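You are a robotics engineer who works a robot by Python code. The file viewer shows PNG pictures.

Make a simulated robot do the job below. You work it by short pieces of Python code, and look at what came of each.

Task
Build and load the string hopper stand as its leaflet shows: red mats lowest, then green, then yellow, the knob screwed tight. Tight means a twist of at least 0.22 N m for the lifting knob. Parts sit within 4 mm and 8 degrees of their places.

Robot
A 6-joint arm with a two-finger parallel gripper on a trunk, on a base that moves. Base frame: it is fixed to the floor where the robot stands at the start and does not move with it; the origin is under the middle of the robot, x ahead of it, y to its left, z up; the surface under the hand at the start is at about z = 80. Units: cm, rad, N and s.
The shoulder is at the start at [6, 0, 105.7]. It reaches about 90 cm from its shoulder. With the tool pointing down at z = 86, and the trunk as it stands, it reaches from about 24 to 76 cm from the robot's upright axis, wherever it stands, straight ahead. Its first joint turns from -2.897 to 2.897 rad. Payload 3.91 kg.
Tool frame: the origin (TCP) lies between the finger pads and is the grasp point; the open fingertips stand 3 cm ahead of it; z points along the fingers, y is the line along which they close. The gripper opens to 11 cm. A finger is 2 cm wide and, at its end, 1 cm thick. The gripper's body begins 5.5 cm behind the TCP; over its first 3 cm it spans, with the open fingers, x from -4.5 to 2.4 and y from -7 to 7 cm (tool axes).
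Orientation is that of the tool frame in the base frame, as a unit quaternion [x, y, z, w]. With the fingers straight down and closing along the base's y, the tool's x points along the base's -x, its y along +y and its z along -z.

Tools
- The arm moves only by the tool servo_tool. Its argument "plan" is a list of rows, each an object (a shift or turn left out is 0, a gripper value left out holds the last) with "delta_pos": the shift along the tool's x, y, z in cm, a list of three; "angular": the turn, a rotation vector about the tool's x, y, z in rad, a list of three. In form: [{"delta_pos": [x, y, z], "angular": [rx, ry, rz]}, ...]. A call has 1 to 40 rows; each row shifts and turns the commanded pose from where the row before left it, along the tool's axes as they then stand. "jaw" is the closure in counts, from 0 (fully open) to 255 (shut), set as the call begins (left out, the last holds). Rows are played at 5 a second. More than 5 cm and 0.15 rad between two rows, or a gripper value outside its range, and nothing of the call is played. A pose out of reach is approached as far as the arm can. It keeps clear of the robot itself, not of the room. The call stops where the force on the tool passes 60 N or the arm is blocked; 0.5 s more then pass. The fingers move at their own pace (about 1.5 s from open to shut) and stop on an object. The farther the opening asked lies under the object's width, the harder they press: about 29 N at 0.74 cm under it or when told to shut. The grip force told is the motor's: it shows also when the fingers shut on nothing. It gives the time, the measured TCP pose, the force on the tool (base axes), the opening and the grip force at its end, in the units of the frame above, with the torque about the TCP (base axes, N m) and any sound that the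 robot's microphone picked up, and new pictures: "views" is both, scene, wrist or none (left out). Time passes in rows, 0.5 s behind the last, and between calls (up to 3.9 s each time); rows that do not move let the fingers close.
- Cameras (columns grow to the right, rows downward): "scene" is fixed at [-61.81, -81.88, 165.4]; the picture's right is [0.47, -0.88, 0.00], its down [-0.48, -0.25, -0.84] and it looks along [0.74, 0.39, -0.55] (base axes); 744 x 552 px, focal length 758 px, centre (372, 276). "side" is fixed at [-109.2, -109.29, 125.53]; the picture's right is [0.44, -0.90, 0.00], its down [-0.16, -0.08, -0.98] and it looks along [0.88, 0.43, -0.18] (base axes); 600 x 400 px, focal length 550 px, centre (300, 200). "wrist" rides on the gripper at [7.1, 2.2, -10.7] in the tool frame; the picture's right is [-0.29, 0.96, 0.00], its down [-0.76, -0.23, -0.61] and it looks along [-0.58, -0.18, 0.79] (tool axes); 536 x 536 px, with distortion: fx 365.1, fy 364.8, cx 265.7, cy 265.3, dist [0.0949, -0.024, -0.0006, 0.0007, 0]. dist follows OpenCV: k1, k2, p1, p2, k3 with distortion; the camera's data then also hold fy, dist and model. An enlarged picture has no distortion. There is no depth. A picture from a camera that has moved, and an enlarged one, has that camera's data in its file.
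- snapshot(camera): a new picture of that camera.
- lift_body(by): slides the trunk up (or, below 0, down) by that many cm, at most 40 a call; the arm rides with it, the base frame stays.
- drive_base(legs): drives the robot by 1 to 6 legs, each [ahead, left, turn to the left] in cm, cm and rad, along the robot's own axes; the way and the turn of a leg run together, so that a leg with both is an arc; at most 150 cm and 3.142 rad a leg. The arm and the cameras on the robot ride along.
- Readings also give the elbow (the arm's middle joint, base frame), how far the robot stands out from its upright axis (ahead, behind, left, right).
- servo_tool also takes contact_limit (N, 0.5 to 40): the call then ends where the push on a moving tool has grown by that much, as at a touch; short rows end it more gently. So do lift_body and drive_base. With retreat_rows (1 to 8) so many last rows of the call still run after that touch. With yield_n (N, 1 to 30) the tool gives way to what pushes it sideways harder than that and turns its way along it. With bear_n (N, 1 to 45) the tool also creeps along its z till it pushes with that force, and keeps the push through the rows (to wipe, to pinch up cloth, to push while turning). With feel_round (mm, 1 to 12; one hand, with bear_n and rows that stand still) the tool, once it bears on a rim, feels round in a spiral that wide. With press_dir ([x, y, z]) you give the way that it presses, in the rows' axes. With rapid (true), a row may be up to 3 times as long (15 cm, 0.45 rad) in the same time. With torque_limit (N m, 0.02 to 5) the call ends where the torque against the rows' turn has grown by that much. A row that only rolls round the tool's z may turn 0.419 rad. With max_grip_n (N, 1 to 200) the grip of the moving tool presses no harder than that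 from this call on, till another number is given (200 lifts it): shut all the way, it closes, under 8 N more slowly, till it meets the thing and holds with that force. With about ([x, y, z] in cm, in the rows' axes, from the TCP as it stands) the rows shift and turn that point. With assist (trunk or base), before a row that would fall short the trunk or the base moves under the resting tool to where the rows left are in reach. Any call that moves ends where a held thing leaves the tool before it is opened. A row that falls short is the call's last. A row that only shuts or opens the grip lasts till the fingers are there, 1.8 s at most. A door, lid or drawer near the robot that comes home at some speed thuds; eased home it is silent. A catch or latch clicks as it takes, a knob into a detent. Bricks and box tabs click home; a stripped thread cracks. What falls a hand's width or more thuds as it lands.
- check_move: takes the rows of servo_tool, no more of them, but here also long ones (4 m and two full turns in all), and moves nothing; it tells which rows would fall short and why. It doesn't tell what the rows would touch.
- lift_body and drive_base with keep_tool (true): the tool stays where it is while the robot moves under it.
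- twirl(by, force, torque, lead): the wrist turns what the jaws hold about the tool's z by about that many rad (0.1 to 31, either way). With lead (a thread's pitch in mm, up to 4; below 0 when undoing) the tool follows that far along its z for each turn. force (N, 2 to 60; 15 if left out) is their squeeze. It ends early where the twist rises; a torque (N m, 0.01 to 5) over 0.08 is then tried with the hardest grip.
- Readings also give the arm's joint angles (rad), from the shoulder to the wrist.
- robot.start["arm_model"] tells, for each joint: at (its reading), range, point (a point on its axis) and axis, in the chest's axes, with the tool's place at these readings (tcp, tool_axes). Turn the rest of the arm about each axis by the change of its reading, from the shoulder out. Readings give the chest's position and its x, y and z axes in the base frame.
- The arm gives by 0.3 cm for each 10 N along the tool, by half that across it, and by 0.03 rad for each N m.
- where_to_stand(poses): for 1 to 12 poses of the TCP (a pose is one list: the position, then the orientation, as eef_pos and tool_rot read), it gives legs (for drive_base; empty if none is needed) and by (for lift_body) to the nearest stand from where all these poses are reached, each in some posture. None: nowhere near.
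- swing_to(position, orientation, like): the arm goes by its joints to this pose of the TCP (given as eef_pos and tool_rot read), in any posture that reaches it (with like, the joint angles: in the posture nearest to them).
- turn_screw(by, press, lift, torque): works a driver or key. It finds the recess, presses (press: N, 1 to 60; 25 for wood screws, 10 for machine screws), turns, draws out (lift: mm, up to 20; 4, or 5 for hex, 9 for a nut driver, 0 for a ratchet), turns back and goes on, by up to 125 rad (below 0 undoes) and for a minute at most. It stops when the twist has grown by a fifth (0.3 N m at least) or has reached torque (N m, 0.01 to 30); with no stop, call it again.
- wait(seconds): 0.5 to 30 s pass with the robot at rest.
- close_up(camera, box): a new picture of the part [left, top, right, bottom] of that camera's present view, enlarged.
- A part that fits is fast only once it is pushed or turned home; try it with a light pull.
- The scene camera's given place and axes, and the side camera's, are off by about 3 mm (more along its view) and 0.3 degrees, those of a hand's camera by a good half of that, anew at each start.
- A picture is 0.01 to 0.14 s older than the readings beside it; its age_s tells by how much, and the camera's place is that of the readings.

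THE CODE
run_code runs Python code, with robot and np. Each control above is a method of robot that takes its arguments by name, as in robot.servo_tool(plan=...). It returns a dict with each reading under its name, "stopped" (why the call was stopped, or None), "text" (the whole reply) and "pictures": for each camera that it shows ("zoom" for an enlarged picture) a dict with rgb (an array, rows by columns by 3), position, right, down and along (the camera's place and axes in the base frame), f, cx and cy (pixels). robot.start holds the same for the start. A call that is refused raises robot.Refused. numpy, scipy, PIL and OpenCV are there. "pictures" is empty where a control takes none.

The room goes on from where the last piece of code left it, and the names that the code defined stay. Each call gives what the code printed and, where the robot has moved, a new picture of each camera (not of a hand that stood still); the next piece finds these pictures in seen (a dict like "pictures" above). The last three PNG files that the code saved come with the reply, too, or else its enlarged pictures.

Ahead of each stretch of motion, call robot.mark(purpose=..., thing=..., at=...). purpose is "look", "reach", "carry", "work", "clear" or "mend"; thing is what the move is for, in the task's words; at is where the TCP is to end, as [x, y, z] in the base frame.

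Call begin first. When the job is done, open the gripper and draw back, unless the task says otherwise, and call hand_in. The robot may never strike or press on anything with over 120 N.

Request:
begin()

```text
The code runs in /workdir/runs/start0.
t: 0.0
eef_pos: [30.71, 16.93, 116.14]
tool_rot: [0.0, 1.0, 0.0, 0.0]
wrist_force: [-0.8, -0.2, 0.1]
ft_torque: [0.01, 0.01, -0.04]
grip_width: 11.0
gripper_force: 0.1
joint angles: [-0.597, -0.014, 0.0, 1.655, 0.0, 1.501, 0.597]
elbow: [3.27, -2.15, 142.1]
trunk travel left (down, up): [-49.7, 9.3]
robot x, y, heading: [0.29, -0.34, 0.004]
stands out: [36.0, 29.6, 29.6, 29.6]
chest position: [-0.01, 0.09, 105.59]
chest axes: [[1.0, 0.0, 0.0], [0.0, 1.0, -0.0007], [0.0, 0.0007, 1.0]]
at 0 s; pictures: scene, wrist, side
```

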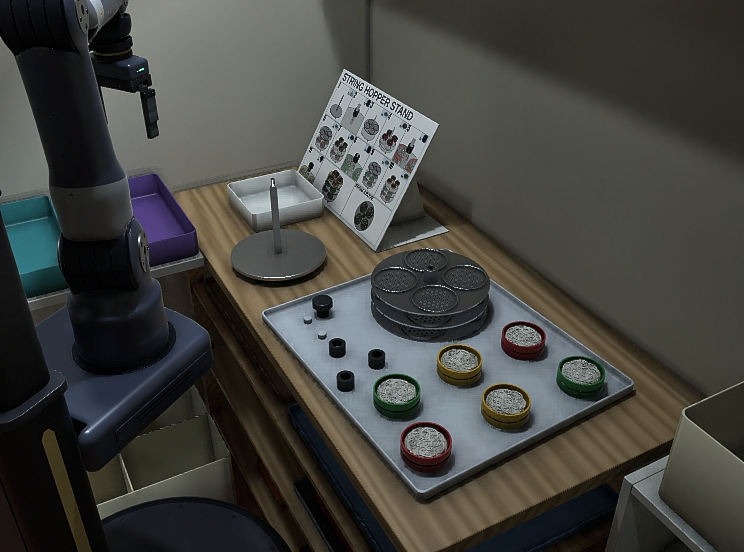

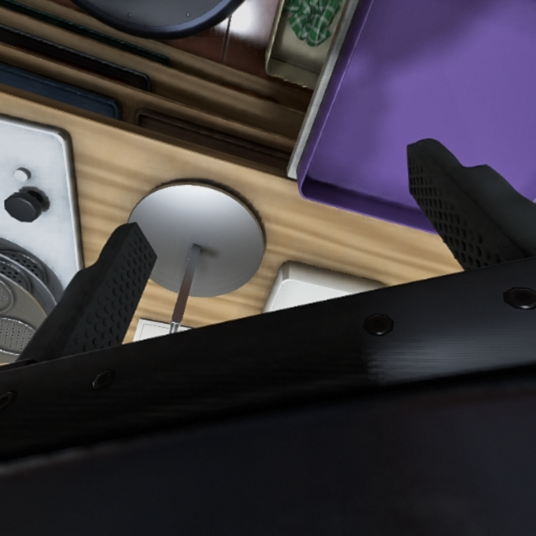

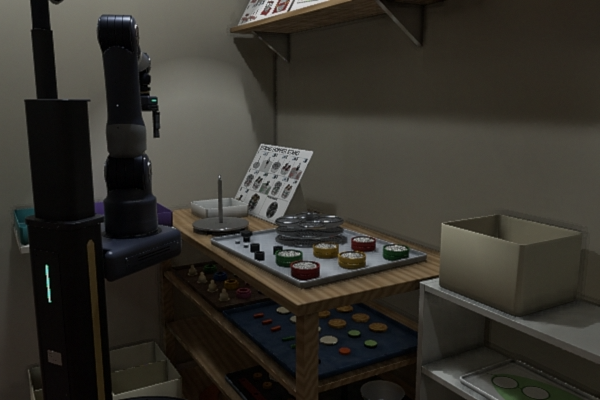

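```python
from PIL import Image
def save(p,name): Image.fromarray(p['rgb']).save(name)
r=robot.close_up(camera='scene',box=[290,60,450,260])
print(r['text']); z=r['pictures']['zoom']; print({k:(v if k!='rgb' else v.shape) for k,v in z.items()})
save(z,'leaf.png')
r=robot.close_up(camera='scene',box=[310,70,440,170]); save(r['pictures']['zoom'],'leaf1.png')
r=robot.close_up(camera='scene',box=[295,140,425,245]); save(r['pictures']['zoom'],'leaf2.png')
print(robot.start.keys()); print(robot.start['arm_model'])
```

```text
2.76 times; it has an f, cx and cy of its own
{'position': array([-61.81, -81.88, 165.4 ]), 'right': array([ 0.4666, -0.8845,  0.    ]), 'down': array([-0.4823, -0.2544, -0.8383]), 'along': array([ 0.7414,  0.3911, -0.5452]), 'f': 2092.9, 'cx': 377.5, 'cy': 596.2, 'age_s': 0.027, 'rgb': (552, 744, 3)}
dict_keys(['stopped', 'text', 't', 'eef_pos', 'tool_rot', 'wrist_force', 'ft_torque', 'grip_width', 'gripper_force', 'joint angles', 'elbow', 'trunk travel left (down, up)', 'robot x, y, heading', 'stands out', 'chest position', 'chest axes', 'pictures', 'arm_model'])
{'at': [-0.59673, -0.01396, 0.0, 1.65387, 0.0, 1.50151, 0.59673], 'range': [[-2.86234, 2.86234], [-1.46608, 2.05949], [0.0, 0.0], [0.03491, 2.6529], [-2.86234, 2.86234], [-2.00713, 2.00713], [-3.00197, 3.00197]], 'point': [[6.0, -0.06, -16.55], [6.0, -0.07, 0.02], [5.87, -0.16, 10.94], [3.09, -2.06, 36.37], [11.8, 3.85, 32.64], [30.65, 16.66, 31.07], [30.65, 16.66, 24.07]], 'axis': [[0.0, 0.0007, -1.0], [-0.5619, 0.8272, 0.0005], [0.0, 0.0, 0.0], [-0.5619, 0.8272, 0.0005], [0.8252, 0.5606, -0.0688], [-0.5619, 0.8272, 0.0005], [0.0001, 0.0006, -1.0]], 'slides': [False, False, False, False, False, False, False], 'tcp': [30.65, 16.67, 10.57], 'tool_axes': [[-1.0, 0.0001, -0.0001], [0.0001, 1.0, 0.0006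], [0.0001, 0.0006, -1.0]]}
at 0 s; pictures: leaf.png, leaf1.png, leaf2.png
```

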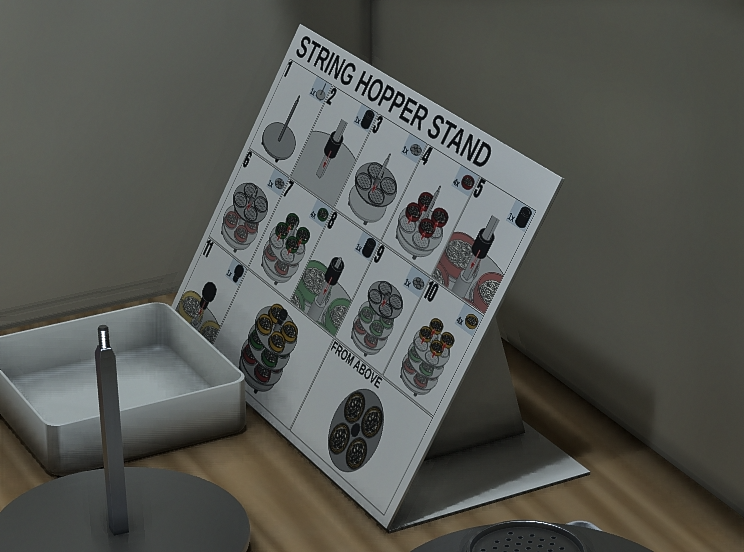

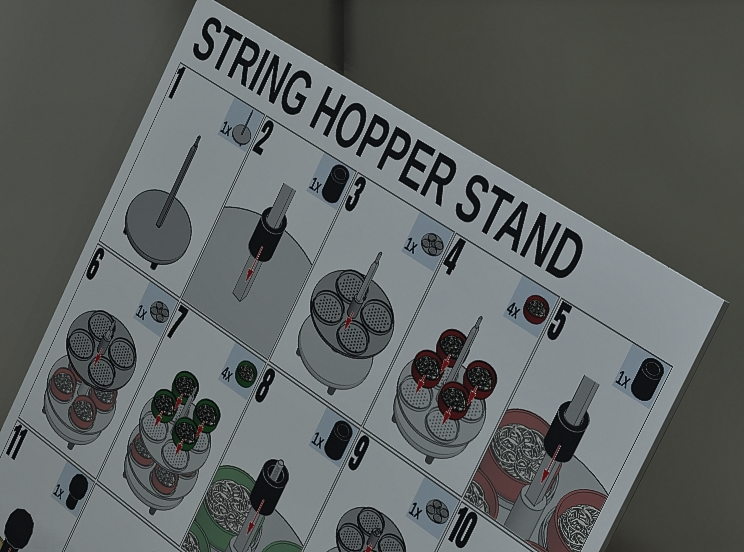

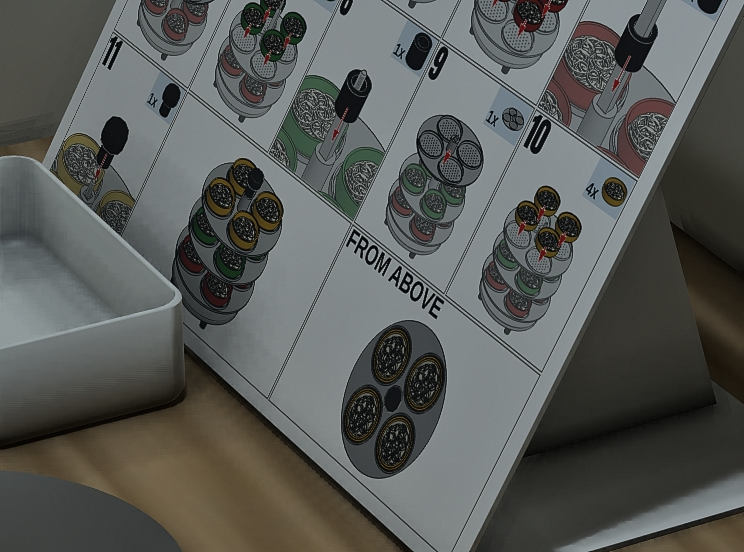

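```python
Z={}
def zoom(cam,box,name):
    r=robot.close_up(camera=cam,box=box); z=r['pictures']['zoom']; save(z,name+'.png'); Z[name]=z; return z
zoom('scene',[360,235,500,345],'plates')
zoom('scene',[285,285,425,400],'small')
zoom('scene',[360,310,620,490],'mats')
```

```text
at 0 s; pictures: plates.png, small.png, mats.png
```

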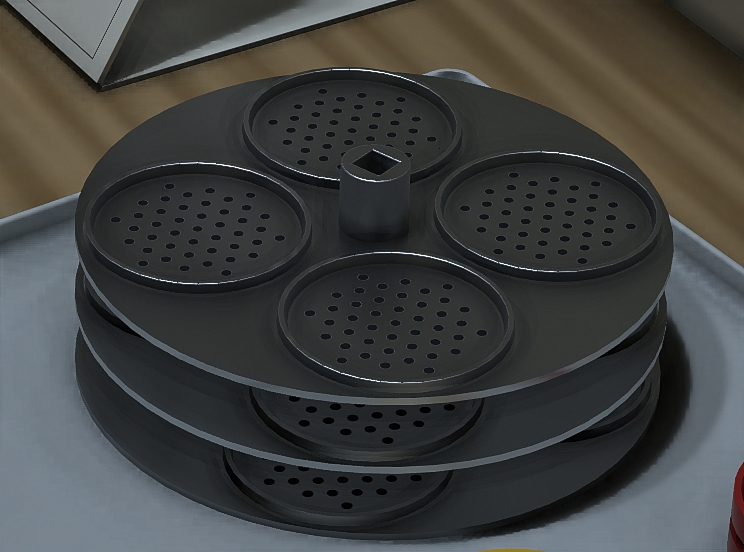

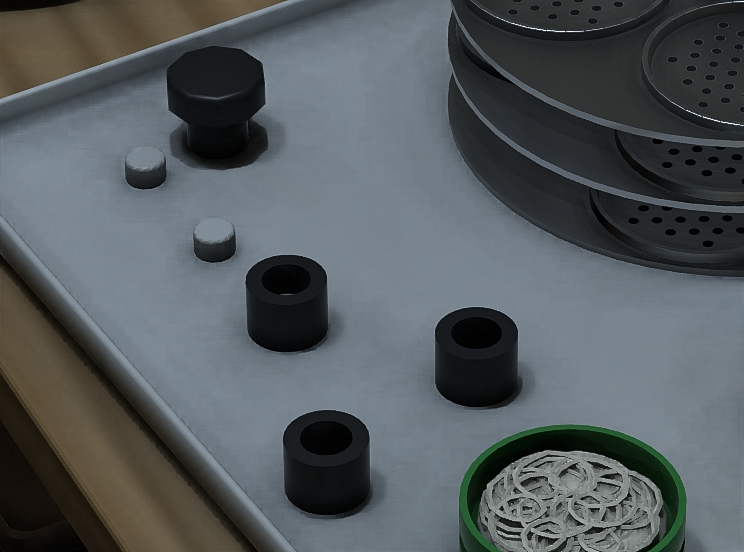

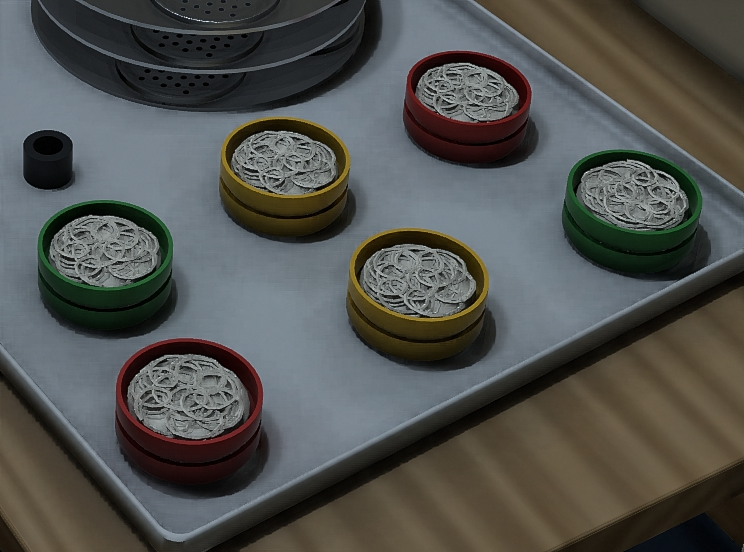

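```python
zoom('scene',[215,165,345,290],'base')
zoom('scene',[255,170,295,215],'posttop')
zoom('side',[180,165,300,255],'sidebase')
```

```text
at 0 s; pictures: base.png, posttop.png, sidebase.png
```

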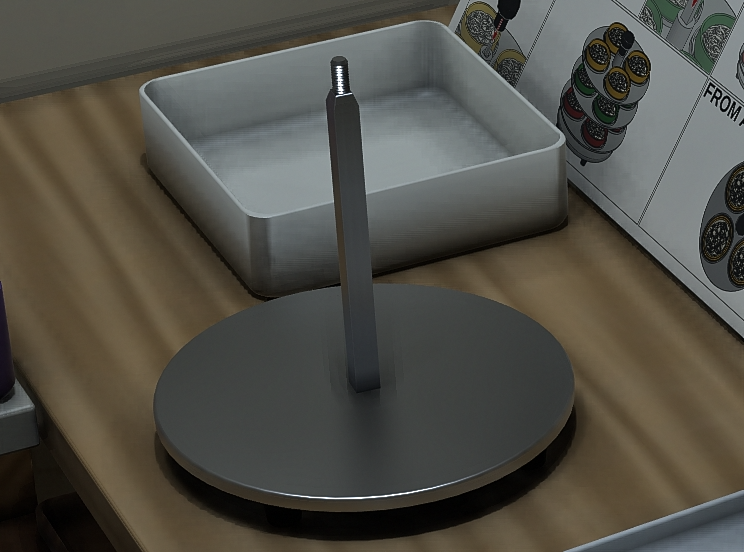

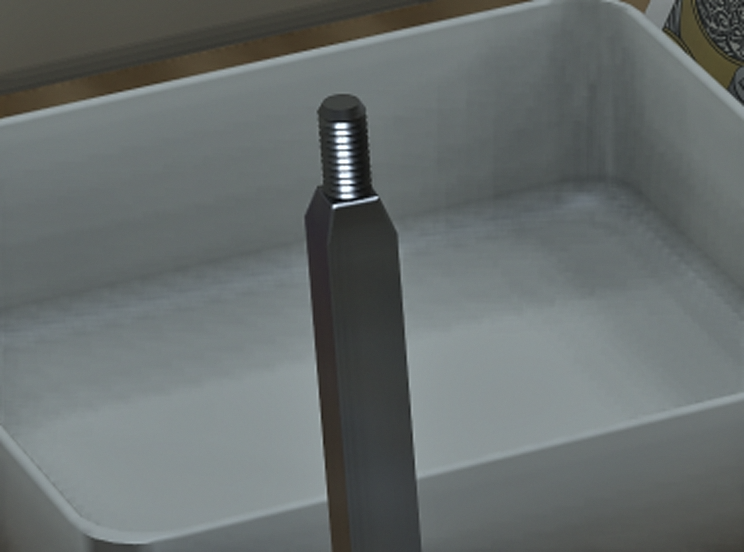

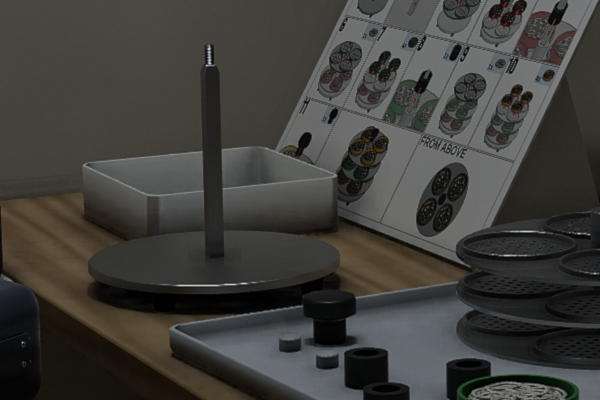

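```python
zoom('scene',[318,78,398,148],'l1')
zoom('scene',[365,100,445,180],'l2')
zoom('scene',[295,145,385,240],'l3')
```

```text
at 0 s; pictures: l1.png, l2.png, l3.png
```

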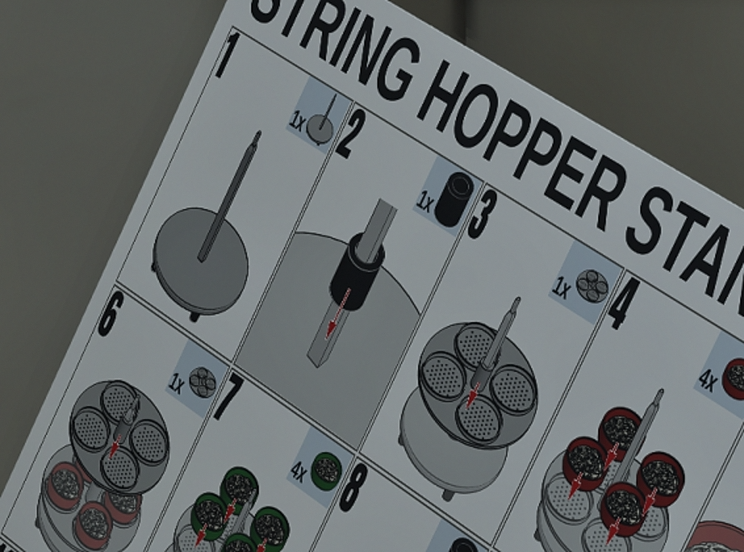

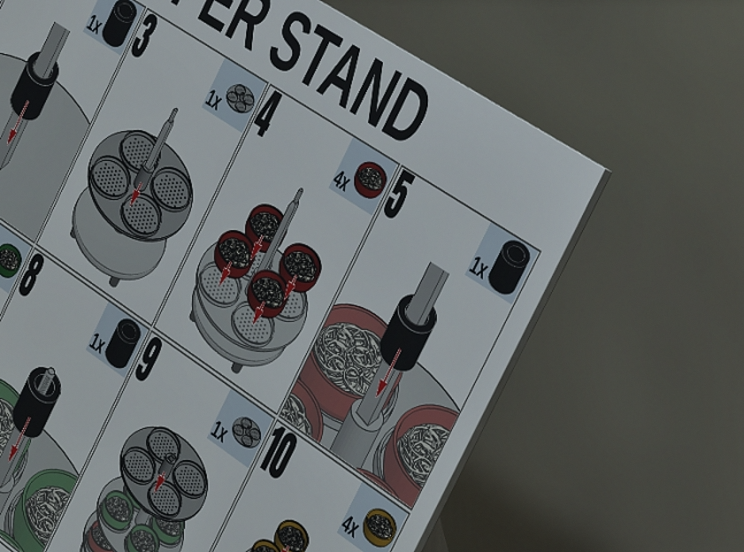

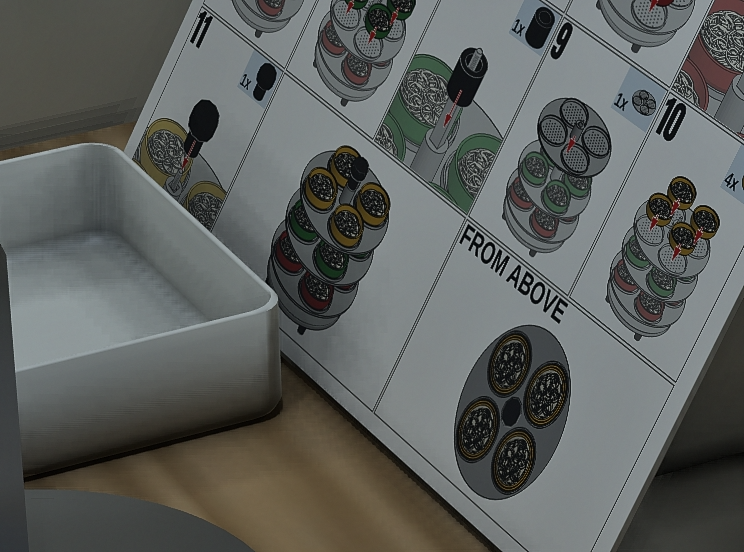

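```python
import cv2
from scipy.spatial.transform import Rotation as Rot
from scipy.optimize import least_squares
np.set_printoptions(precision=3,suppress=True,linewidth=150)
def ray(p,u,v):
    x=(u-p['cx'])/p['f']; y=(v-p['cy'])/p.get('fy',p['f'])
    if p.get('dist') is not None and np.any(p.get('dist')):
        K=np.array([[p['f'],0,p['cx']],[0,p.get('fy',p['f']),p['cy']],[0,0,1.]])
        x,y=cv2.undistortPoints(np.array([[[u,v]]],float),K,np.array(p['dist'],float))[0,0]
    d=np.array(p['along'])+x*np.array(p['right'])+y*np.array(p['down'])
    return np.array(p['position'],float),d/np.linalg.norm(d)
def proj(p,P):
    P=np.atleast_2d(P)-np.array(p['position'])
    z=P@np.array(p['along']); x=P@np.array(p['right'])/z; y=P@np.array(p['down'])/z
    if p.get('dist') is not None and np.any(p.get('dist')):
        k1,k2,p1,p2,k3=p['dist']; r2=x*x+y*y; s=1+k1*r2+k2*r2**2+k3*r2**3
        x,y=x*s+2*p1*x*y+p2*(r2+2*x*x), y*s+p1*(r2+2*y*y)+2*p2*x*y
    return np.stack([p['cx']+p['f']*x,p['cy']+p.get('fy',p['f'])*y],-1)
def onz(p,u,v,z):
    o,d=ray(p,u,v); return o+d*(z-o[2])/d[2]
def tri(obs):
    A=np.zeros((3,3));b=np.zeros(3)
    for p,u,v in obs:
        o,d=ray(p,u,v); M=np.eye(3)-np.outer(d,d); A+=M;b+=M@o
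    X=np.linalg.solve(A,b)
    return X,[ (proj(p,X)[0]-[u,v]).round(1) for p,u,v in obs]
for k,p in robot.start['pictures'].items(): print(k,{a:(b if a!='rgb' else b.shape) for a,b in p.items()})
zoom('wrist',[110,160,290,340],'wbase')
zoom('wrist',[0,150,120,370],'wknob')
zoom('side',[195,168,245,228],'sidepost')
print({a:(b if a!='rgb' else b.shape) for a,b in Z['wbase'].items()})
```

```text
scene {'position': array([-61.81, -81.88, 165.4 ]), 'right': array([ 0.467, -0.884,  0.   ]), 'down': array([-0.482, -0.254, -0.838]), 'along': array([ 0.741,  0.391, -0.545]), 'f': 758.3, 'cx': 372.0, 'cy': 276.0, 'age_s': 0.027, 'rgb': (552, 744, 3)}
wrist {'position': array([ 23.43,  19.21, 126.97]), 'right': array([ 0.289,  0.957, -0.   ]), 'down': array([ 0.759, -0.229,  0.609]), 'along': array([ 0.583, -0.176, -0.793]), 'f': 365.1, 'cx': 265.7, 'cy': 265.3, 'fy': 364.8, 'dist': array([ 0.095, -0.024, -0.001,  0.001,  0.   ]), 'model': 'radial', 'age_s': 0.036, 'rgb': (536, 536, 3)}
side {'position': array([-109.2 , -109.29,  125.53]), 'right': array([ 0.439, -0.899,  0.   ]), 'down': array([-0.161, -0.079, -0.984]), 'along': array([ 0.884,  0.431, -0.179]), 'f': 549.5, 'cx': 300.0, 'cy': 200.0, 'age_s': 0.045, 'rgb': (400, 600, 3)}
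{'position': array([ 23.43,  19.21, 126.97]), 'right': array([ 0.289,  0.957, -0.   ]), 'down': array([ 0.759, -0.229,  0.609]), 'along': array([ 0.583, -0.176, -0.793]), 'f': 1093.5, 'cx': 461.2, 'cy': 312.8, 'age_s': 0.036, 'rgb': (536, 536, 3)}
at 0 s; pictures: wbase.png, wknob.png, sidepost.png
```

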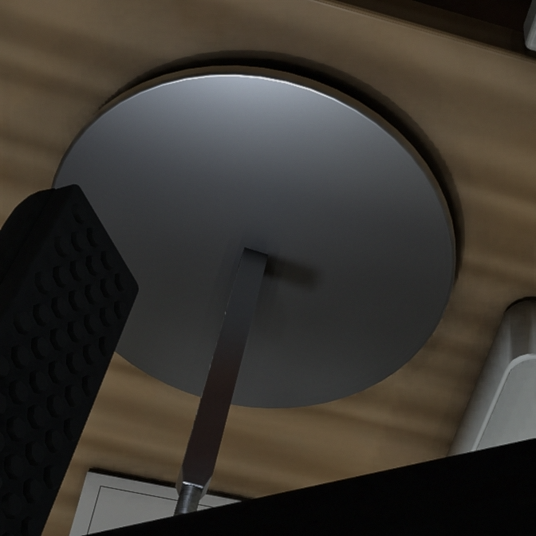

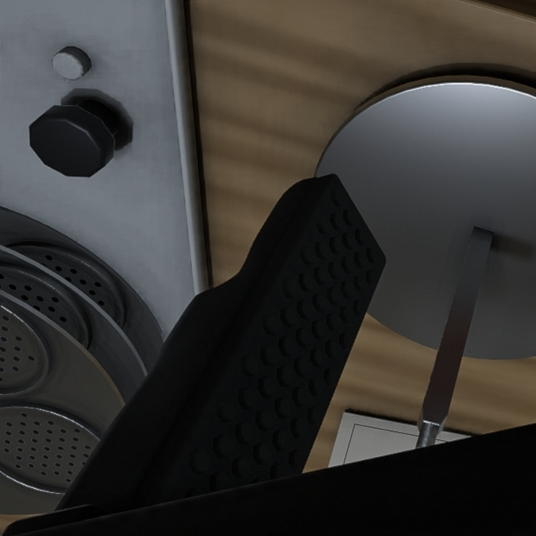

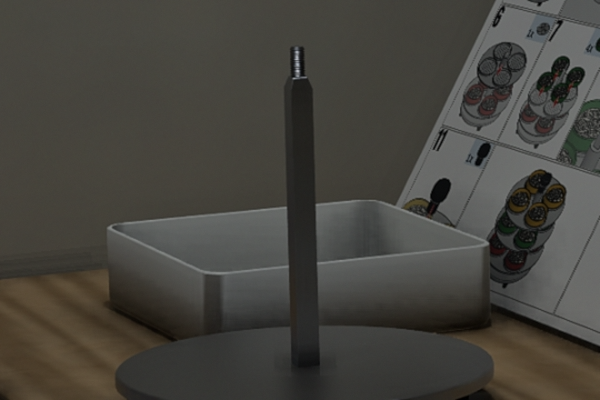

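```python
print('post top',tri([(Z['posttop'],341.5,102),(Z['sidepost'],297,47)]))
print('shoulder',tri([(Z['posttop'],346,195),(Z['sidepost'],297.5,78),(Z['wbase'],191,488)]))
print('post foot',tri([(Z['base'],363,384),(Z['sidepost'],305,364),(Z['wbase'],255,260)]))
print('knob top',tri([(Z['small'],216,72),(Z['sidebase'],329,297),(Z['wknob'],67,146)]))
print('pill top',tri([(Z['small'],145,157),(Z['sidebase'],290,336),(Z['wknob'],68,66)]))
zoom('side',[205,205,350,265],'sideplates')
zoom('side',[265,225,425,290],'sidemats')
zoom('side',[230,225,300,272],'sidesmall')
```

```text
post top (array([49.843, -0.506, 99.606]), [array([-8.4, -0.7]), array([2.5, 0.3])])
shoulder (array([50.379,  0.007, 97.641]), [array([-11.8,  -3.6]), array([0.6, 4.4]), array([-2.9,  5.5])])
post foot (array([50.447,  0.111, 82.137]), [array([-4.5, -2.2]), array([-0.2,  4.9]), array([-2.9,  4.5])])
knob top (array([ 37.592, -18.574,  83.592]), [array([-7. ,  0.1]), array([0.4, 3.1]), array([-2.8,  5.4])])
pill top (array([ 34.224, -17.285,  81.275]), [array([-6.6, -1.4]), array([-0.2,  3.9]), array([-3.2,  5.5])])
at 0 s; pictures: sideplates.png, sidemats.png, sidesmall.png
```

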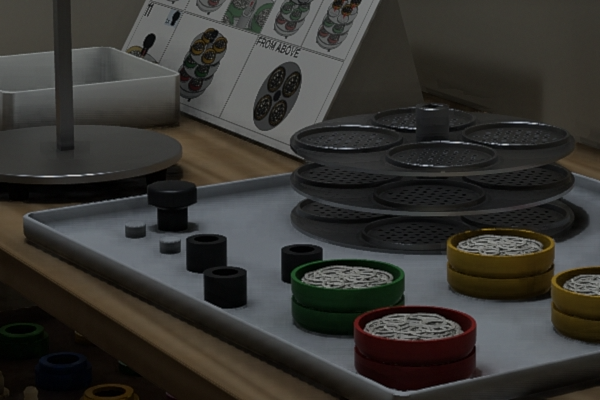

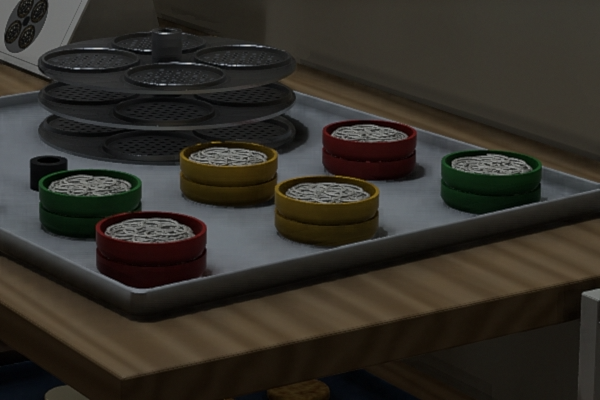

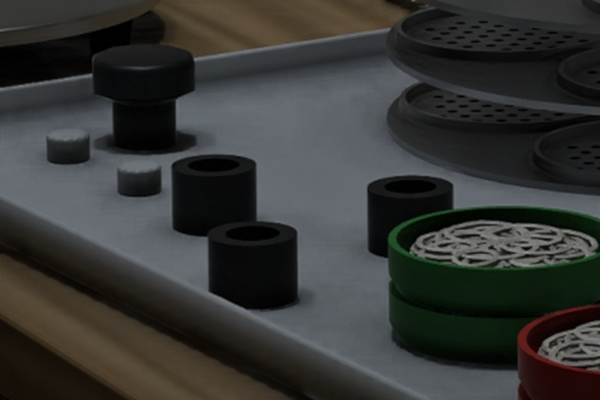

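```python
def size(p,P,px): return px*((np.array(P)-p['position'])@p['along'])/p['f']
for nm,a,b in [('hub',('plates',375,162.5),('sideplates',432.5,106)),
 ('sl1',('small',287,279),('sidesmall',214,164)),('sl2',('small',476.5,332),('sidesmall',410,186)),('sl3',('small',326.5,438),('sidesmall',253,233)),
 ('g1',('mats',105,244),('sidemats',91,184)),('r1',('mats',189,387),('sidemats',151,226)),('y1',('mats',286,157),('sidemats',229,154)),('y2',('mats',418,274),('sidemats',327,190)),('r2',('mats',468,88),('sidemats',369,131)),('g2',('mats',634,191),('sidemats',491,162))]:
    X,e=tri([(Z[a[0]],a[1],a[2]),(Z[b[0]],b[1],b[2])]); print(nm,X,e)
for nm,u,v,z in [('sl1',287,279,82.7),('sl2',476.5,332,82.7),('sl3',326.5,438,82.7)]: print(nm,onz(Z['small'],u,v,z))
print('sleeve d',size(Z['small'],[35,-26,82],81),'bore',size(Z['small'],[35,-26,82],49),'h',size(Z['sidesmall'],[35,-26,82],62))
print('knob d',size(Z['small'],[37.5,-18.5,83],98),'neck',size(Z['small'],[37.5,-18.5,83],61),'h',size(Z['sidesmall'],[37.5,-18.5,82],88))
print('plate d',size(Z['plates'],[52,-33,86],597),'hub',size(Z['plates'],[52,-33,87],70),'well',size(Z['plates'],[48,-36,86],236))
print('mat d',size(Z['mats'],[35,-46,84],135))
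print('base d',size(Z['base'],[50,0,82],422),'post w',size(Z['wbase'],[50,0,82],23),size(Z['wbase'],[50,0,97],31))
print('thread',size(Z['posttop'],[50,0,98],50))
```

```text
hub [ 48.718 -35.779  89.728] [array([-3.2,  0.1]), array([ 1.5, -0.1])]
sl1 [ 28.286 -27.309  82.949] [array([-3.8,  0. ]), array([3.8, 0.1])]
sl2 [ 28.826 -34.842  82.921] [array([-3.8,  0.1]), array([ 3.8, -0. ])]
sl3 [ 21.281 -32.945  82.916] [array([-3.6,  0.1]), array([3.6, 0.1])]
g1 [ 21.613 -42.252  83.747] [array([-1.7,  0.1]), array([ 1.3, -0. ])]
r1 [ 13.507 -51.054  83.946] [array([-2.5,  0.1]), array([ 1.9, -0.1])]
y1 [ 33.218 -48.371  83.961] [array([-2.4,  0.1]), array([ 1.8, -0.2])]
y2 [ 27.27  -58.665  83.908] [array([-2. ,  0.1]), array([ 1.5, -0.2])]
r2 [ 44.585 -55.764  84.012] [array([-2.1,  0.2]), array([ 1.6, -0.2])]
g2 [ 39.628 -67.342  84.035] [array([-2.5,  0.2]), array([ 1.9, -0.3])]
sl1 [ 28.627 -27.264  82.7  ]
sl2 [ 29.14  -34.834  82.7  ]
sl3 [ 21.561 -32.923  82.7  ]
sleeve d 3.0954262045660594 bore 1.8725417780708262 h 2.270219899071975
knob d 3.859282270392044 neck 2.4022063111623946 h 3.324734875764444
plate d 23.02851166898799 hub 2.6901313273592096 well 8.846708788268993
mat d 8.09955715470759
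base d 20.212054888165557 post w 1.1472430498399635 1.2090262231367168
thread 0.8152403379954634
at 0 s; pictures: none, as the robot has not moved
```

```python
zoom('scene',[60,0,220,150],'grip1')
zoom('side',[100,40,200,145],'grip2')
zoom('scene',[0,150,400,552],'room')
S=robot.start['pictures']['scene']
for nm,u,v,z in [('table corner near',408,560,80),('table edge',200,262,80),('table edge2',300,402,80),('table right',690,440,80),('table far',400,165,80),('tray c1',263,314,81.5),('tray c2',422,497,81.5),('tray c3',634,386,81.5),('leaf bl',377,251,80),('bin c',253,218,84.5),('bin c2',322,199,84.5)]:
    print(nm,onz(S,u,v,z))
print('leaf top right',tri([(S,439,124),(robot.start['pictures']['side'],313,152)]))
print('leaf top left',tri([(S,344,69),(robot.start['pictures']['side'],261,144)]))
print(proj(Z['grip1'],np.array([[30.71,16.93,116.14],[23.43,19.21,126.97],[30.71,16.93,136.6]])))
```

```text
table corner near [ -3.868 -56.649  80.   ]
table edge [42.089 14.273 80.   ]
table edge2 [ 15.164 -27.881  80.   ]
table right [ 36.081 -85.976  80.   ]
table far [105.806  -1.899  80.   ]
tray c1 [31.084 -9.656 81.5  ]
tray c2 [  5.309 -54.395  81.5  ]
tray c3 [ 42.957 -75.766  81.5  ]
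leaf bl [ 63.655 -16.925  80.   ]
bin c [56.756 10.502 84.5  ]
bin c2 [71.76   1.689 84.5  ]
leaf top right (array([ 75.12, -24.94, 106.59]), [array([-1.2,  0.1]), array([ 0.7, -0.1])])
leaf top left (array([ 96.683,   9.677, 106.776]), [array([-0.8, -0. ]), array([0.4, 0. ])])
[[305.399 423.328]
 [105.792 234.765]
 [221.888 -19.74 ]]
at 0 s; pictures: grip1.png, grip2.png, room.png
```

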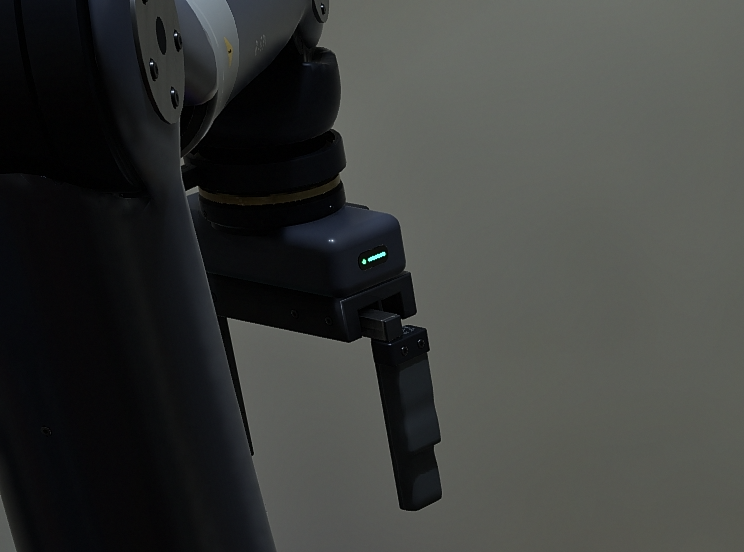

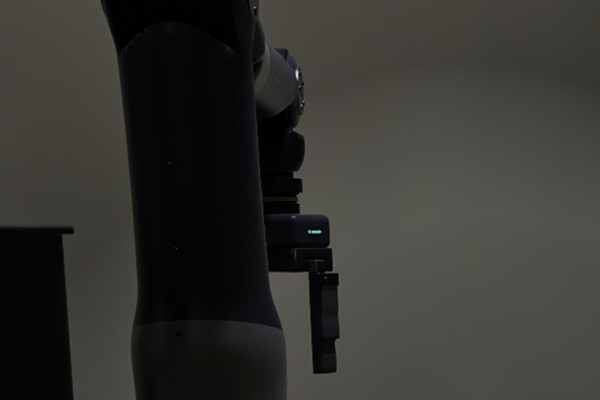

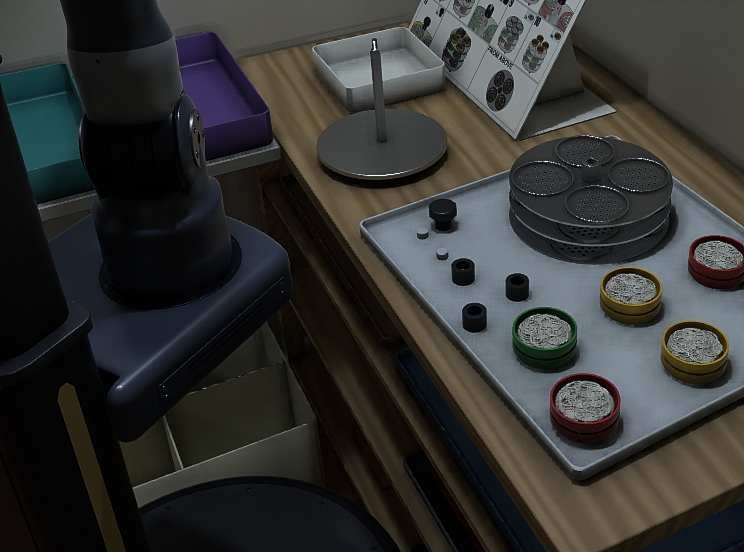

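```python
# homography from scene px to leaflet plane
zl=zoom('scene',[290,60,450,260],'leaf')
def z2s(z,u,v): return [(u-z['cx'])/z['f']*S['f']+S['cx'],(v-z['cy'])/z['f']*S['f']+S['cy']]
TL=z2s(zl,300,24);TR=z2s(zl,561,178);BR=z2s(zl,387,530)
PTR=np.array([75.12,-24.94,106.59]);PTL=np.array([96.683,9.677,106.776]);PBR=onz(S,*BR,80.1)
ex=(PTR-PTL);W=np.linalg.norm(ex);ex/=W;ey=PBR-PTR;H=np.linalg.norm(ey);ey/=H
print(W,H,ex@ey)
sc=38
gu,gv=np.meshgrid(np.arange(int(W*sc))/sc,np.arange(int(H*sc))/sc)
P=PTL+gu[...,None]*ex+gv[...,None]*ey
out=np.zeros(gu.shape+(3,),np.uint8)
for box in ([290,160,414,252],[330,160,454,252],[290,110,414,202],[330,110,454,202],[320,62,444,154]):
    z=robot.close_up(camera='scene',box=box)['pictures']['zoom']
    uv=proj(z,P.reshape(-1,3)).reshape(gu.shape+(2,)).astype(np.float32)
    m=(uv[...,0]>2)&(uv[...,0]<741)&(uv[...,1]>2)&(uv[...,1]<549)
    im=cv2.remap(z['rgb'],uv[...,0],uv[...,1],cv2.INTER_CUBIC); out[m]=im[m]
Image.fromarray(np.clip(out*1.7,0,255).astype(np.uint8)).save('rect.png')
```

```text
40.78399507159641 30.230971703259865 -0.009352554534388305
at 0 s; pictures: leaf.png, rect.png
```

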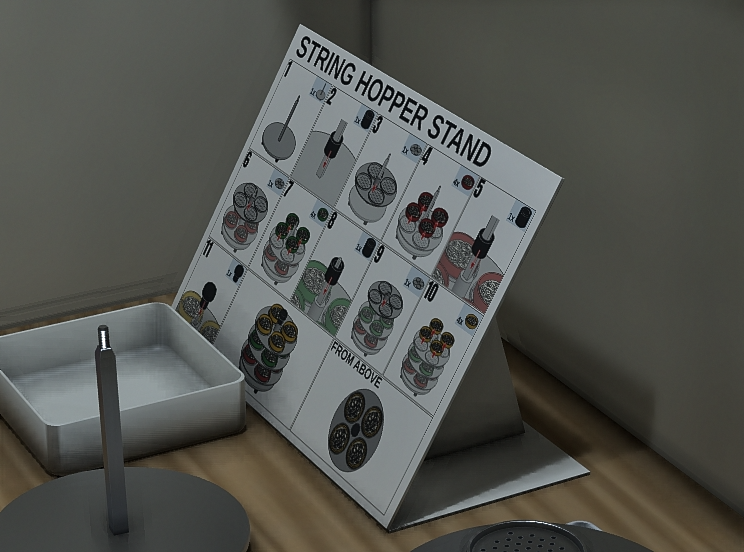

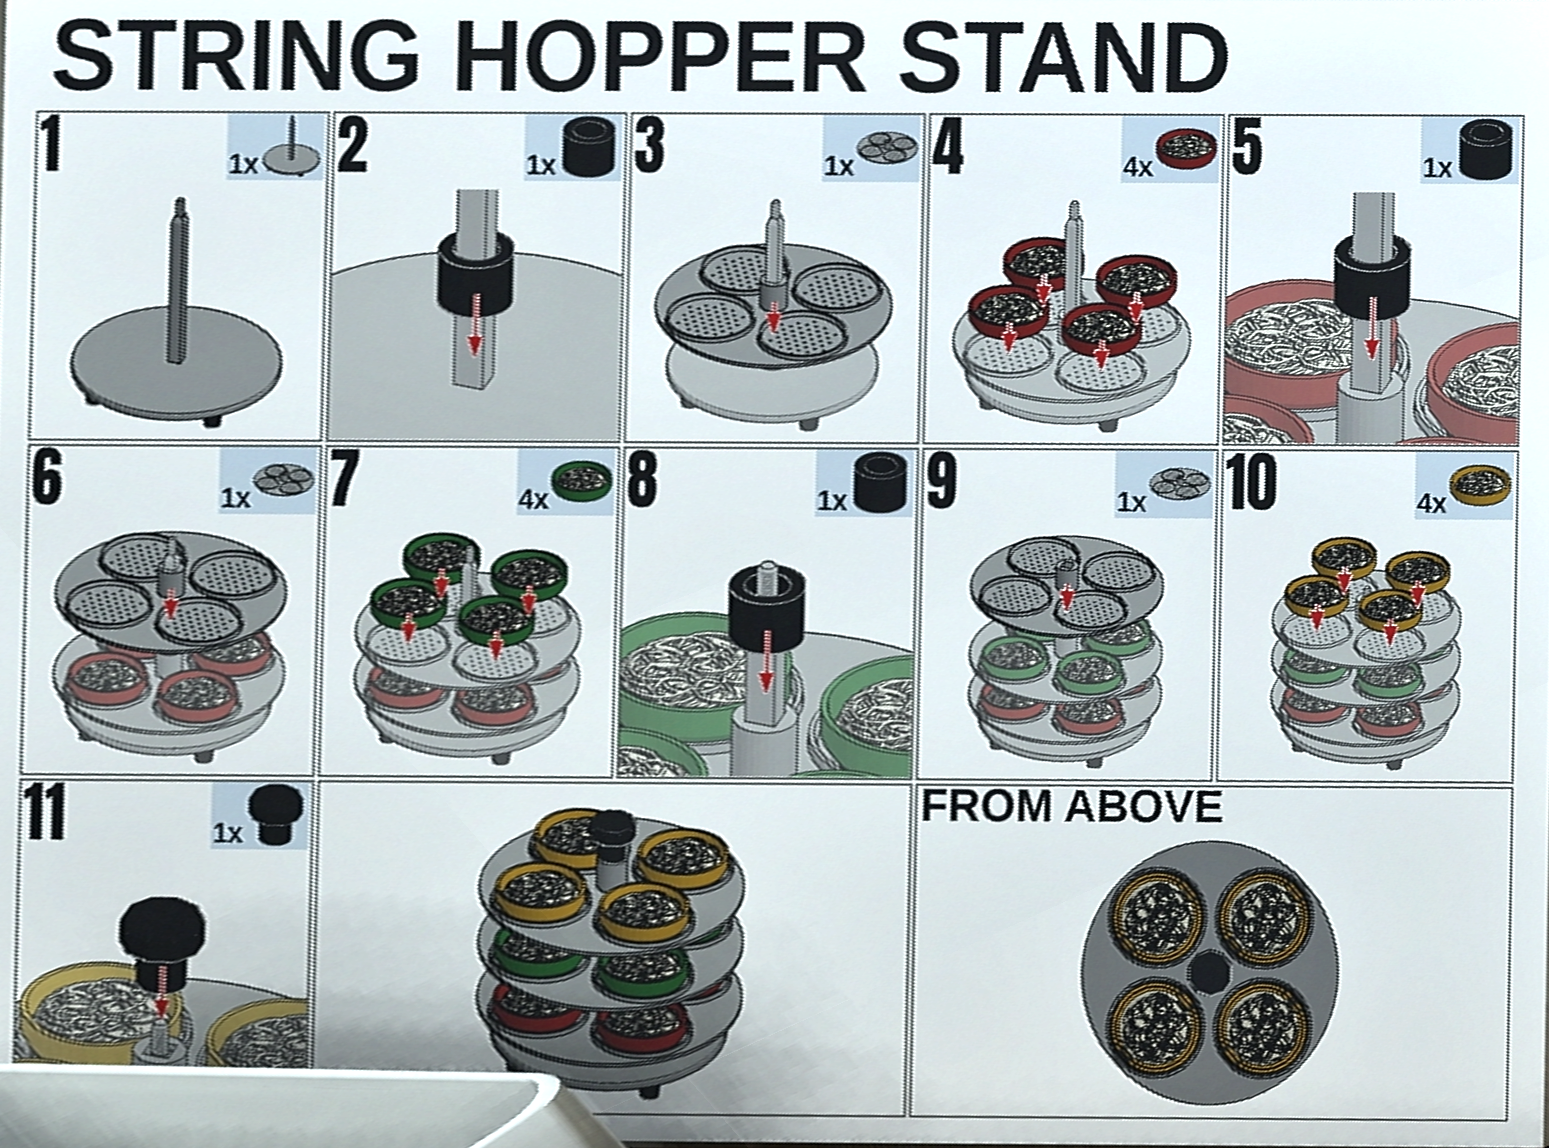

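```python
from scipy.spatial.transform import Slerp
from scipy.interpolate import CubicSpline, PchipInterpolator
AM=robot.start['arm_model']; JI=[0,1,3,4,5,6]
Q0=np.array(AM['at'])[JI]; JP=np.array(AM['point'])[JI]; JA=np.array(AM['axis'])[JI]; JA/=np.linalg.norm(JA,axis=1)[:,None]; JR=np.array(AM['range'])[JI]
T0=np.array(AM['tcp']); R0=np.array(AM['tool_axes']).T
last=robot.start
def fk(q,chest=None):
    c=np.array(last['chest position']) if chest is None else chest
    R=np.eye(3);t=np.zeros(3);pts=[]
    for i in range(6):
        pts.append(R@JP[i]+t+c)
        Ri=Rot.from_rotvec(JA[i]*(q[i]-Q0[i])).as_matrix()
        t=R@(JP[i]-Ri@JP[i])+t; R=R@Ri
    return R@T0+t+c,R@R0,np.array(pts)
def ik(p,R,q0):
    def f(q):
        a,b,_=fk(q); return np.r_[a-p,20*Rot.from_matrix(b@R.T).as_rotvec()]
    s=least_squares(f,np.clip(q0,JR[:,0]+1e-4,JR[:,1]-1e-4),bounds=(JR[:,0],JR[:,1])); return s.x,np.linalg.norm(s.fun)
def ori(psi,th=0):
    psi=np.radians(psi);th=np.radians(th)
    z=np.array([np.sin(th)*np.cos(psi),np.sin(th)*np.sin(psi),-np.cos(th)]);x=np.array([np.cos(th)*np.cos(psi),np.cos(th)*np.sin(psi),np.sin(th)])
    return np.stack([x,np.cross(z,x),z],1)
def pose(r=None):
    r=last if r is None else r
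    return np.array(r['eef_pos'],float),Rot.from_quat(r['tool_rot']).as_matrix()
def qnow(): return np.array(last['joint angles'])[JI]
def psith(R):
    y=R[:,1]; psi=np.degrees(np.arctan2(y[0],-y[1])); h=np.array([np.cos(np.radians(psi)),np.sin(np.radians(psi)),0])
    return psi,np.degrees(np.arctan2(R[:,2]@h,-R[2,2])),np.degrees(np.arcsin(y[2]))
def rows_from(poses,start):
    p,R=start;rows=[]
    for p2,R2 in poses:
        rows.append({'delta_pos':(R.T@(p2-p)).tolist(),'angular':Rot.from_matrix(R.T@R2).as_rotvec().tolist()}); p,R=p2,R2
    return rows
for nm,G,psi in [('sl1',[28.6,-27.3,82],-80),('sl1',[28.6,-27.3,82],-90),('sl3',[21.5,-32.9,82],-100),('sl2',[29.1,-34.8,82],-90),('post lo',[50.4,0,83.8],-60),('post hi',[50.4,0,103],-60),('post hi',[50.4,0,103],-45),('post hi',[50.4,0,103],-75),('plate',[48.7,-35.8,82.7],-90),('plate',[48.7,-35.8,100],-90)]:
    R=ori(psi,45); p=np.array(G)-2.1*R[:,2]
    q,e=ik(p,R,np.array([-np.arctan2(G[1],G[0]-6),0.2,1.9,0.5,1,-1.5])); print(nm,psi,q,round(e,3))
# hole and post yaw
zp=Z['plates']
c=[onz(zp,u,v,89.5) for u,v in [(353,163),(372,150),(402,160),(381,175)]]; print(np.array(c))
w=[onz(zp,u,v,87.2) for u,v in [(198,223),(353,126),(548,212),(396,318)]]; w=np.array(w); print(w,w.mean(0)); d=w-w.mean(0); print(np.degrees(np.arctan2(d[:,1],d[:,0])),np.hypot(d[:,0],d[:,1]))
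print(onz(Z['wbase'],244,248,82.1),onz(Z['wbase'],267,254,82.1)); print(onz(Z['base'],357,392,82.1),onz(Z['base'],381,388,82.1))
```

```text
sl1 -80 [ 0.529  0.861  2.271 -2.266  0.78  -0.011] 0.0
sl1 -90 [ 0.465  0.857  2.203 -1.959  0.752 -0.107] 0.0
sl3 -100 [ 0.754  0.856  2.209 -2.083  0.747 -0.094] 0.0
sl2 -90 [ 0.684  0.866  2.067 -2.058  0.67  -0.262] 0.0
post lo -60 [-0.363  0.884  1.782 -1.262  0.823 -0.665] 0.0
post hi -60 [-0.363  0.432  1.72  -0.923  1.067 -1.229] 0.0
post hi -45 [-0.329  0.341  1.848 -1.015  0.845 -1.36 ] 0.0
post hi -75 [-0.366  0.526  1.576 -0.828  1.271 -1.114] 0.0
plate -90 [ 0.435  1.015  1.483 -1.289  0.731 -0.952] 0.0
plate -90 [ 0.435  0.663  1.459 -0.963  0.897 -1.421] 0.0
[[ 48.709 -35.032  89.5  ]
 [ 49.869 -35.286  89.5  ]
 [ 49.752 -36.561  89.5  ]
 [ 48.436 -36.293  89.5  ]]
[[ 45.526 -30.214  87.2  ]
 [ 54.512 -32.5    87.2  ]
 [ 52.342 -41.519  87.2  ]
 [ 43.264 -39.298  87.2  ]] [ 48.911 -35.883  87.2  ]
[ 120.842   31.128  -58.673 -148.839] [6.602 6.543 6.598 6.599]
[49.43   0.104 82.1  ] [50.092  1.052 82.1  ]
[49.686 -0.304 82.1  ] [50.529 -1.115 82.1  ]
at 0 s; pictures: none, as the robot has not moved
```

```python
def slerp(Ra,Rb,t): return Ra@Rot.from_rotvec(t*Rot.from_matrix(Ra.T@Rb).as_rotvec()).as_matrix()
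def lerp(a,b,t): return (a[0]+(b[0]-a[0])*t,slerp(a[1],b[1],t))
def dense(wps,blend):
    n=len(wps); out=[wps[0]]; prev=wps[0]
    bl=[blend]*n if np.isscalar(blend) else [0]+list(blend)+[0]
    def line(a,b):
        for t in np.linspace(0,1,31)[1:]: out.append(lerp(a,b,t))
    for i in range(1,n):
        if i==n-1 or bl[i]<=0: line(prev,wps[i]); prev=wps[i]; continue
        la=np.linalg.norm(wps[i][0]-wps[i-1][0])+1e-6; lb=np.linalg.norm(wps[i+1][0]-wps[i][0])+1e-6
        a=lerp(wps[i],wps[i-1],min(0.5,bl[i]/la)); b=lerp(wps[i],wps[i+1],min(0.5,bl[i]/lb))
        line(prev,a)
        for t in np.linspace(0,1,21)[1:]: out.append(lerp(lerp(a,wps[i],t),lerp(wps[i],b,t),t))
        prev=b
    return out
def path(wps,v=4.2,w=0.14,blend=4,start=None,acc=2.0,dec=2.5):
    st=pose() if start is None else start
    D=dense([st]+[(np.array(p,float),R) for p,R in wps],blend)
    ds=[max(np.linalg.norm(b[0]-a[0])/v,np.linalg.norm(Rot.from_matrix(a[1].T@b[1]).as_rotvec())/w)+1e-9 for a,b in zip(D,D[1:])]
    s=np.r_[0,np.cumsum(ds)]; L=s[-1]
    N=int(np.ceil(L+(acc+dec)/2)); 
    tt=np.linspace(0,N,N*50+1); vel=np.minimum(1,np.minimum(tt/acc,(N-tt)/dec)); c=np.r_[0,np.cumsum((vel[1:]+vel[:-1])/2)]; c=c/c[-1]*L
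    out=[]
    for k in range(1,N+1):
        x=c[k*50]; i=min(np.searchsorted(s,x,side='right')-1,len(ds)-1); out.append(lerp(D[i],D[i+1],min(1,(x-s[i])/ds[i])))
    return out
def jtrace(ps,q=None,show=True):
    q=qnow() if q is None else q; Q=[q];E=[0]
    for p,R in ps:
        q,e=ik(p,R,q);Q.append(q);E.append(e)
    Q=np.array(Q)
    if show: print('rows',len(ps),'maxerr %.2f'%max(E),'max dq',np.abs(np.diff(Q,axis=0)).max(0),'\n  min',Q.min(0),'max',Q.max(0),'end',Q[-1])
    return Q,max(E)
def jaw(wd): return int(round(np.clip(255*(1-wd/11),0,255)))
LOG=[]
def show(r):
    p,R=pose(r); print('t',r['t'],'pos',p,'psi/th/roll',np.round(psith(R),2),'F',r['wrist_force'],'T',r['ft_torque'],'w',r['grip_width'],'gf',r['gripper_force'],'stop',r['stopped'],'chest',r['chest position'])
def play(ps,start=None,verbose=False,**kw):
    global last
    rows=rows_from(ps,pose() if start is None else start)
    r=robot.servo_tool(plan=rows,**kw); last=r; LOG.append(r); show(r)
    print('   miss',pose()[0]-ps[-1][0],np.degrees(Rot.from_matrix(pose()[1]@ps[-1][1].T).as_rotvec()))
    if verbose or r['stopped'] or 'sound' in r['text'] or 'heard' in r['text']: print(r['text'])
    return r
Rs=ori(-80,45); Gs=np.array([28.6,-27.3,82.1]); A=2.1
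pre=Gs-A*Rs[:,2]+[0,0,11]
ps=path([([34,-8,108],ori(-125,22)),(pre,Rs)],blend=15)
Q,e=jtrace(ps); print(Q[::2])
print(robot.check_move(plan=rows_from(ps+[(Gs-A*Rs[:,2],Rs)],pose()))['text'])
```

```text
rows 16 maxerr 0.00 max dq [0.101 0.067 0.083 0.33  0.156 0.225] 
  min [-0.597 -0.014  1.655 -1.746  0.58  -1.107] max [0.528 0.38  2.301 0.001 1.541 0.597] end [ 0.528  0.38   2.301 -1.746  0.58  -0.667]
[[-0.597 -0.014  1.655  0.     1.501  0.597]
 [-0.497 -0.011  1.686 -0.003  1.521  0.37 ]
 [-0.303  0.012  1.738 -0.058  1.541 -0.073]
 [-0.136  0.059  1.779 -0.166  1.512 -0.475]
 [-0.004  0.104  1.846 -0.319  1.405 -0.802]
 [ 0.112  0.142  1.958 -0.512  1.207 -1.032]
 [ 0.241  0.191  2.116 -0.8    0.921 -1.107]
 [ 0.427  0.304  2.259 -1.362  0.638 -0.894]
 [ 0.528  0.38   2.301 -1.746  0.58  -0.667]]
every row is in reach
at 0 s; pictures: scene, wrist, side
```

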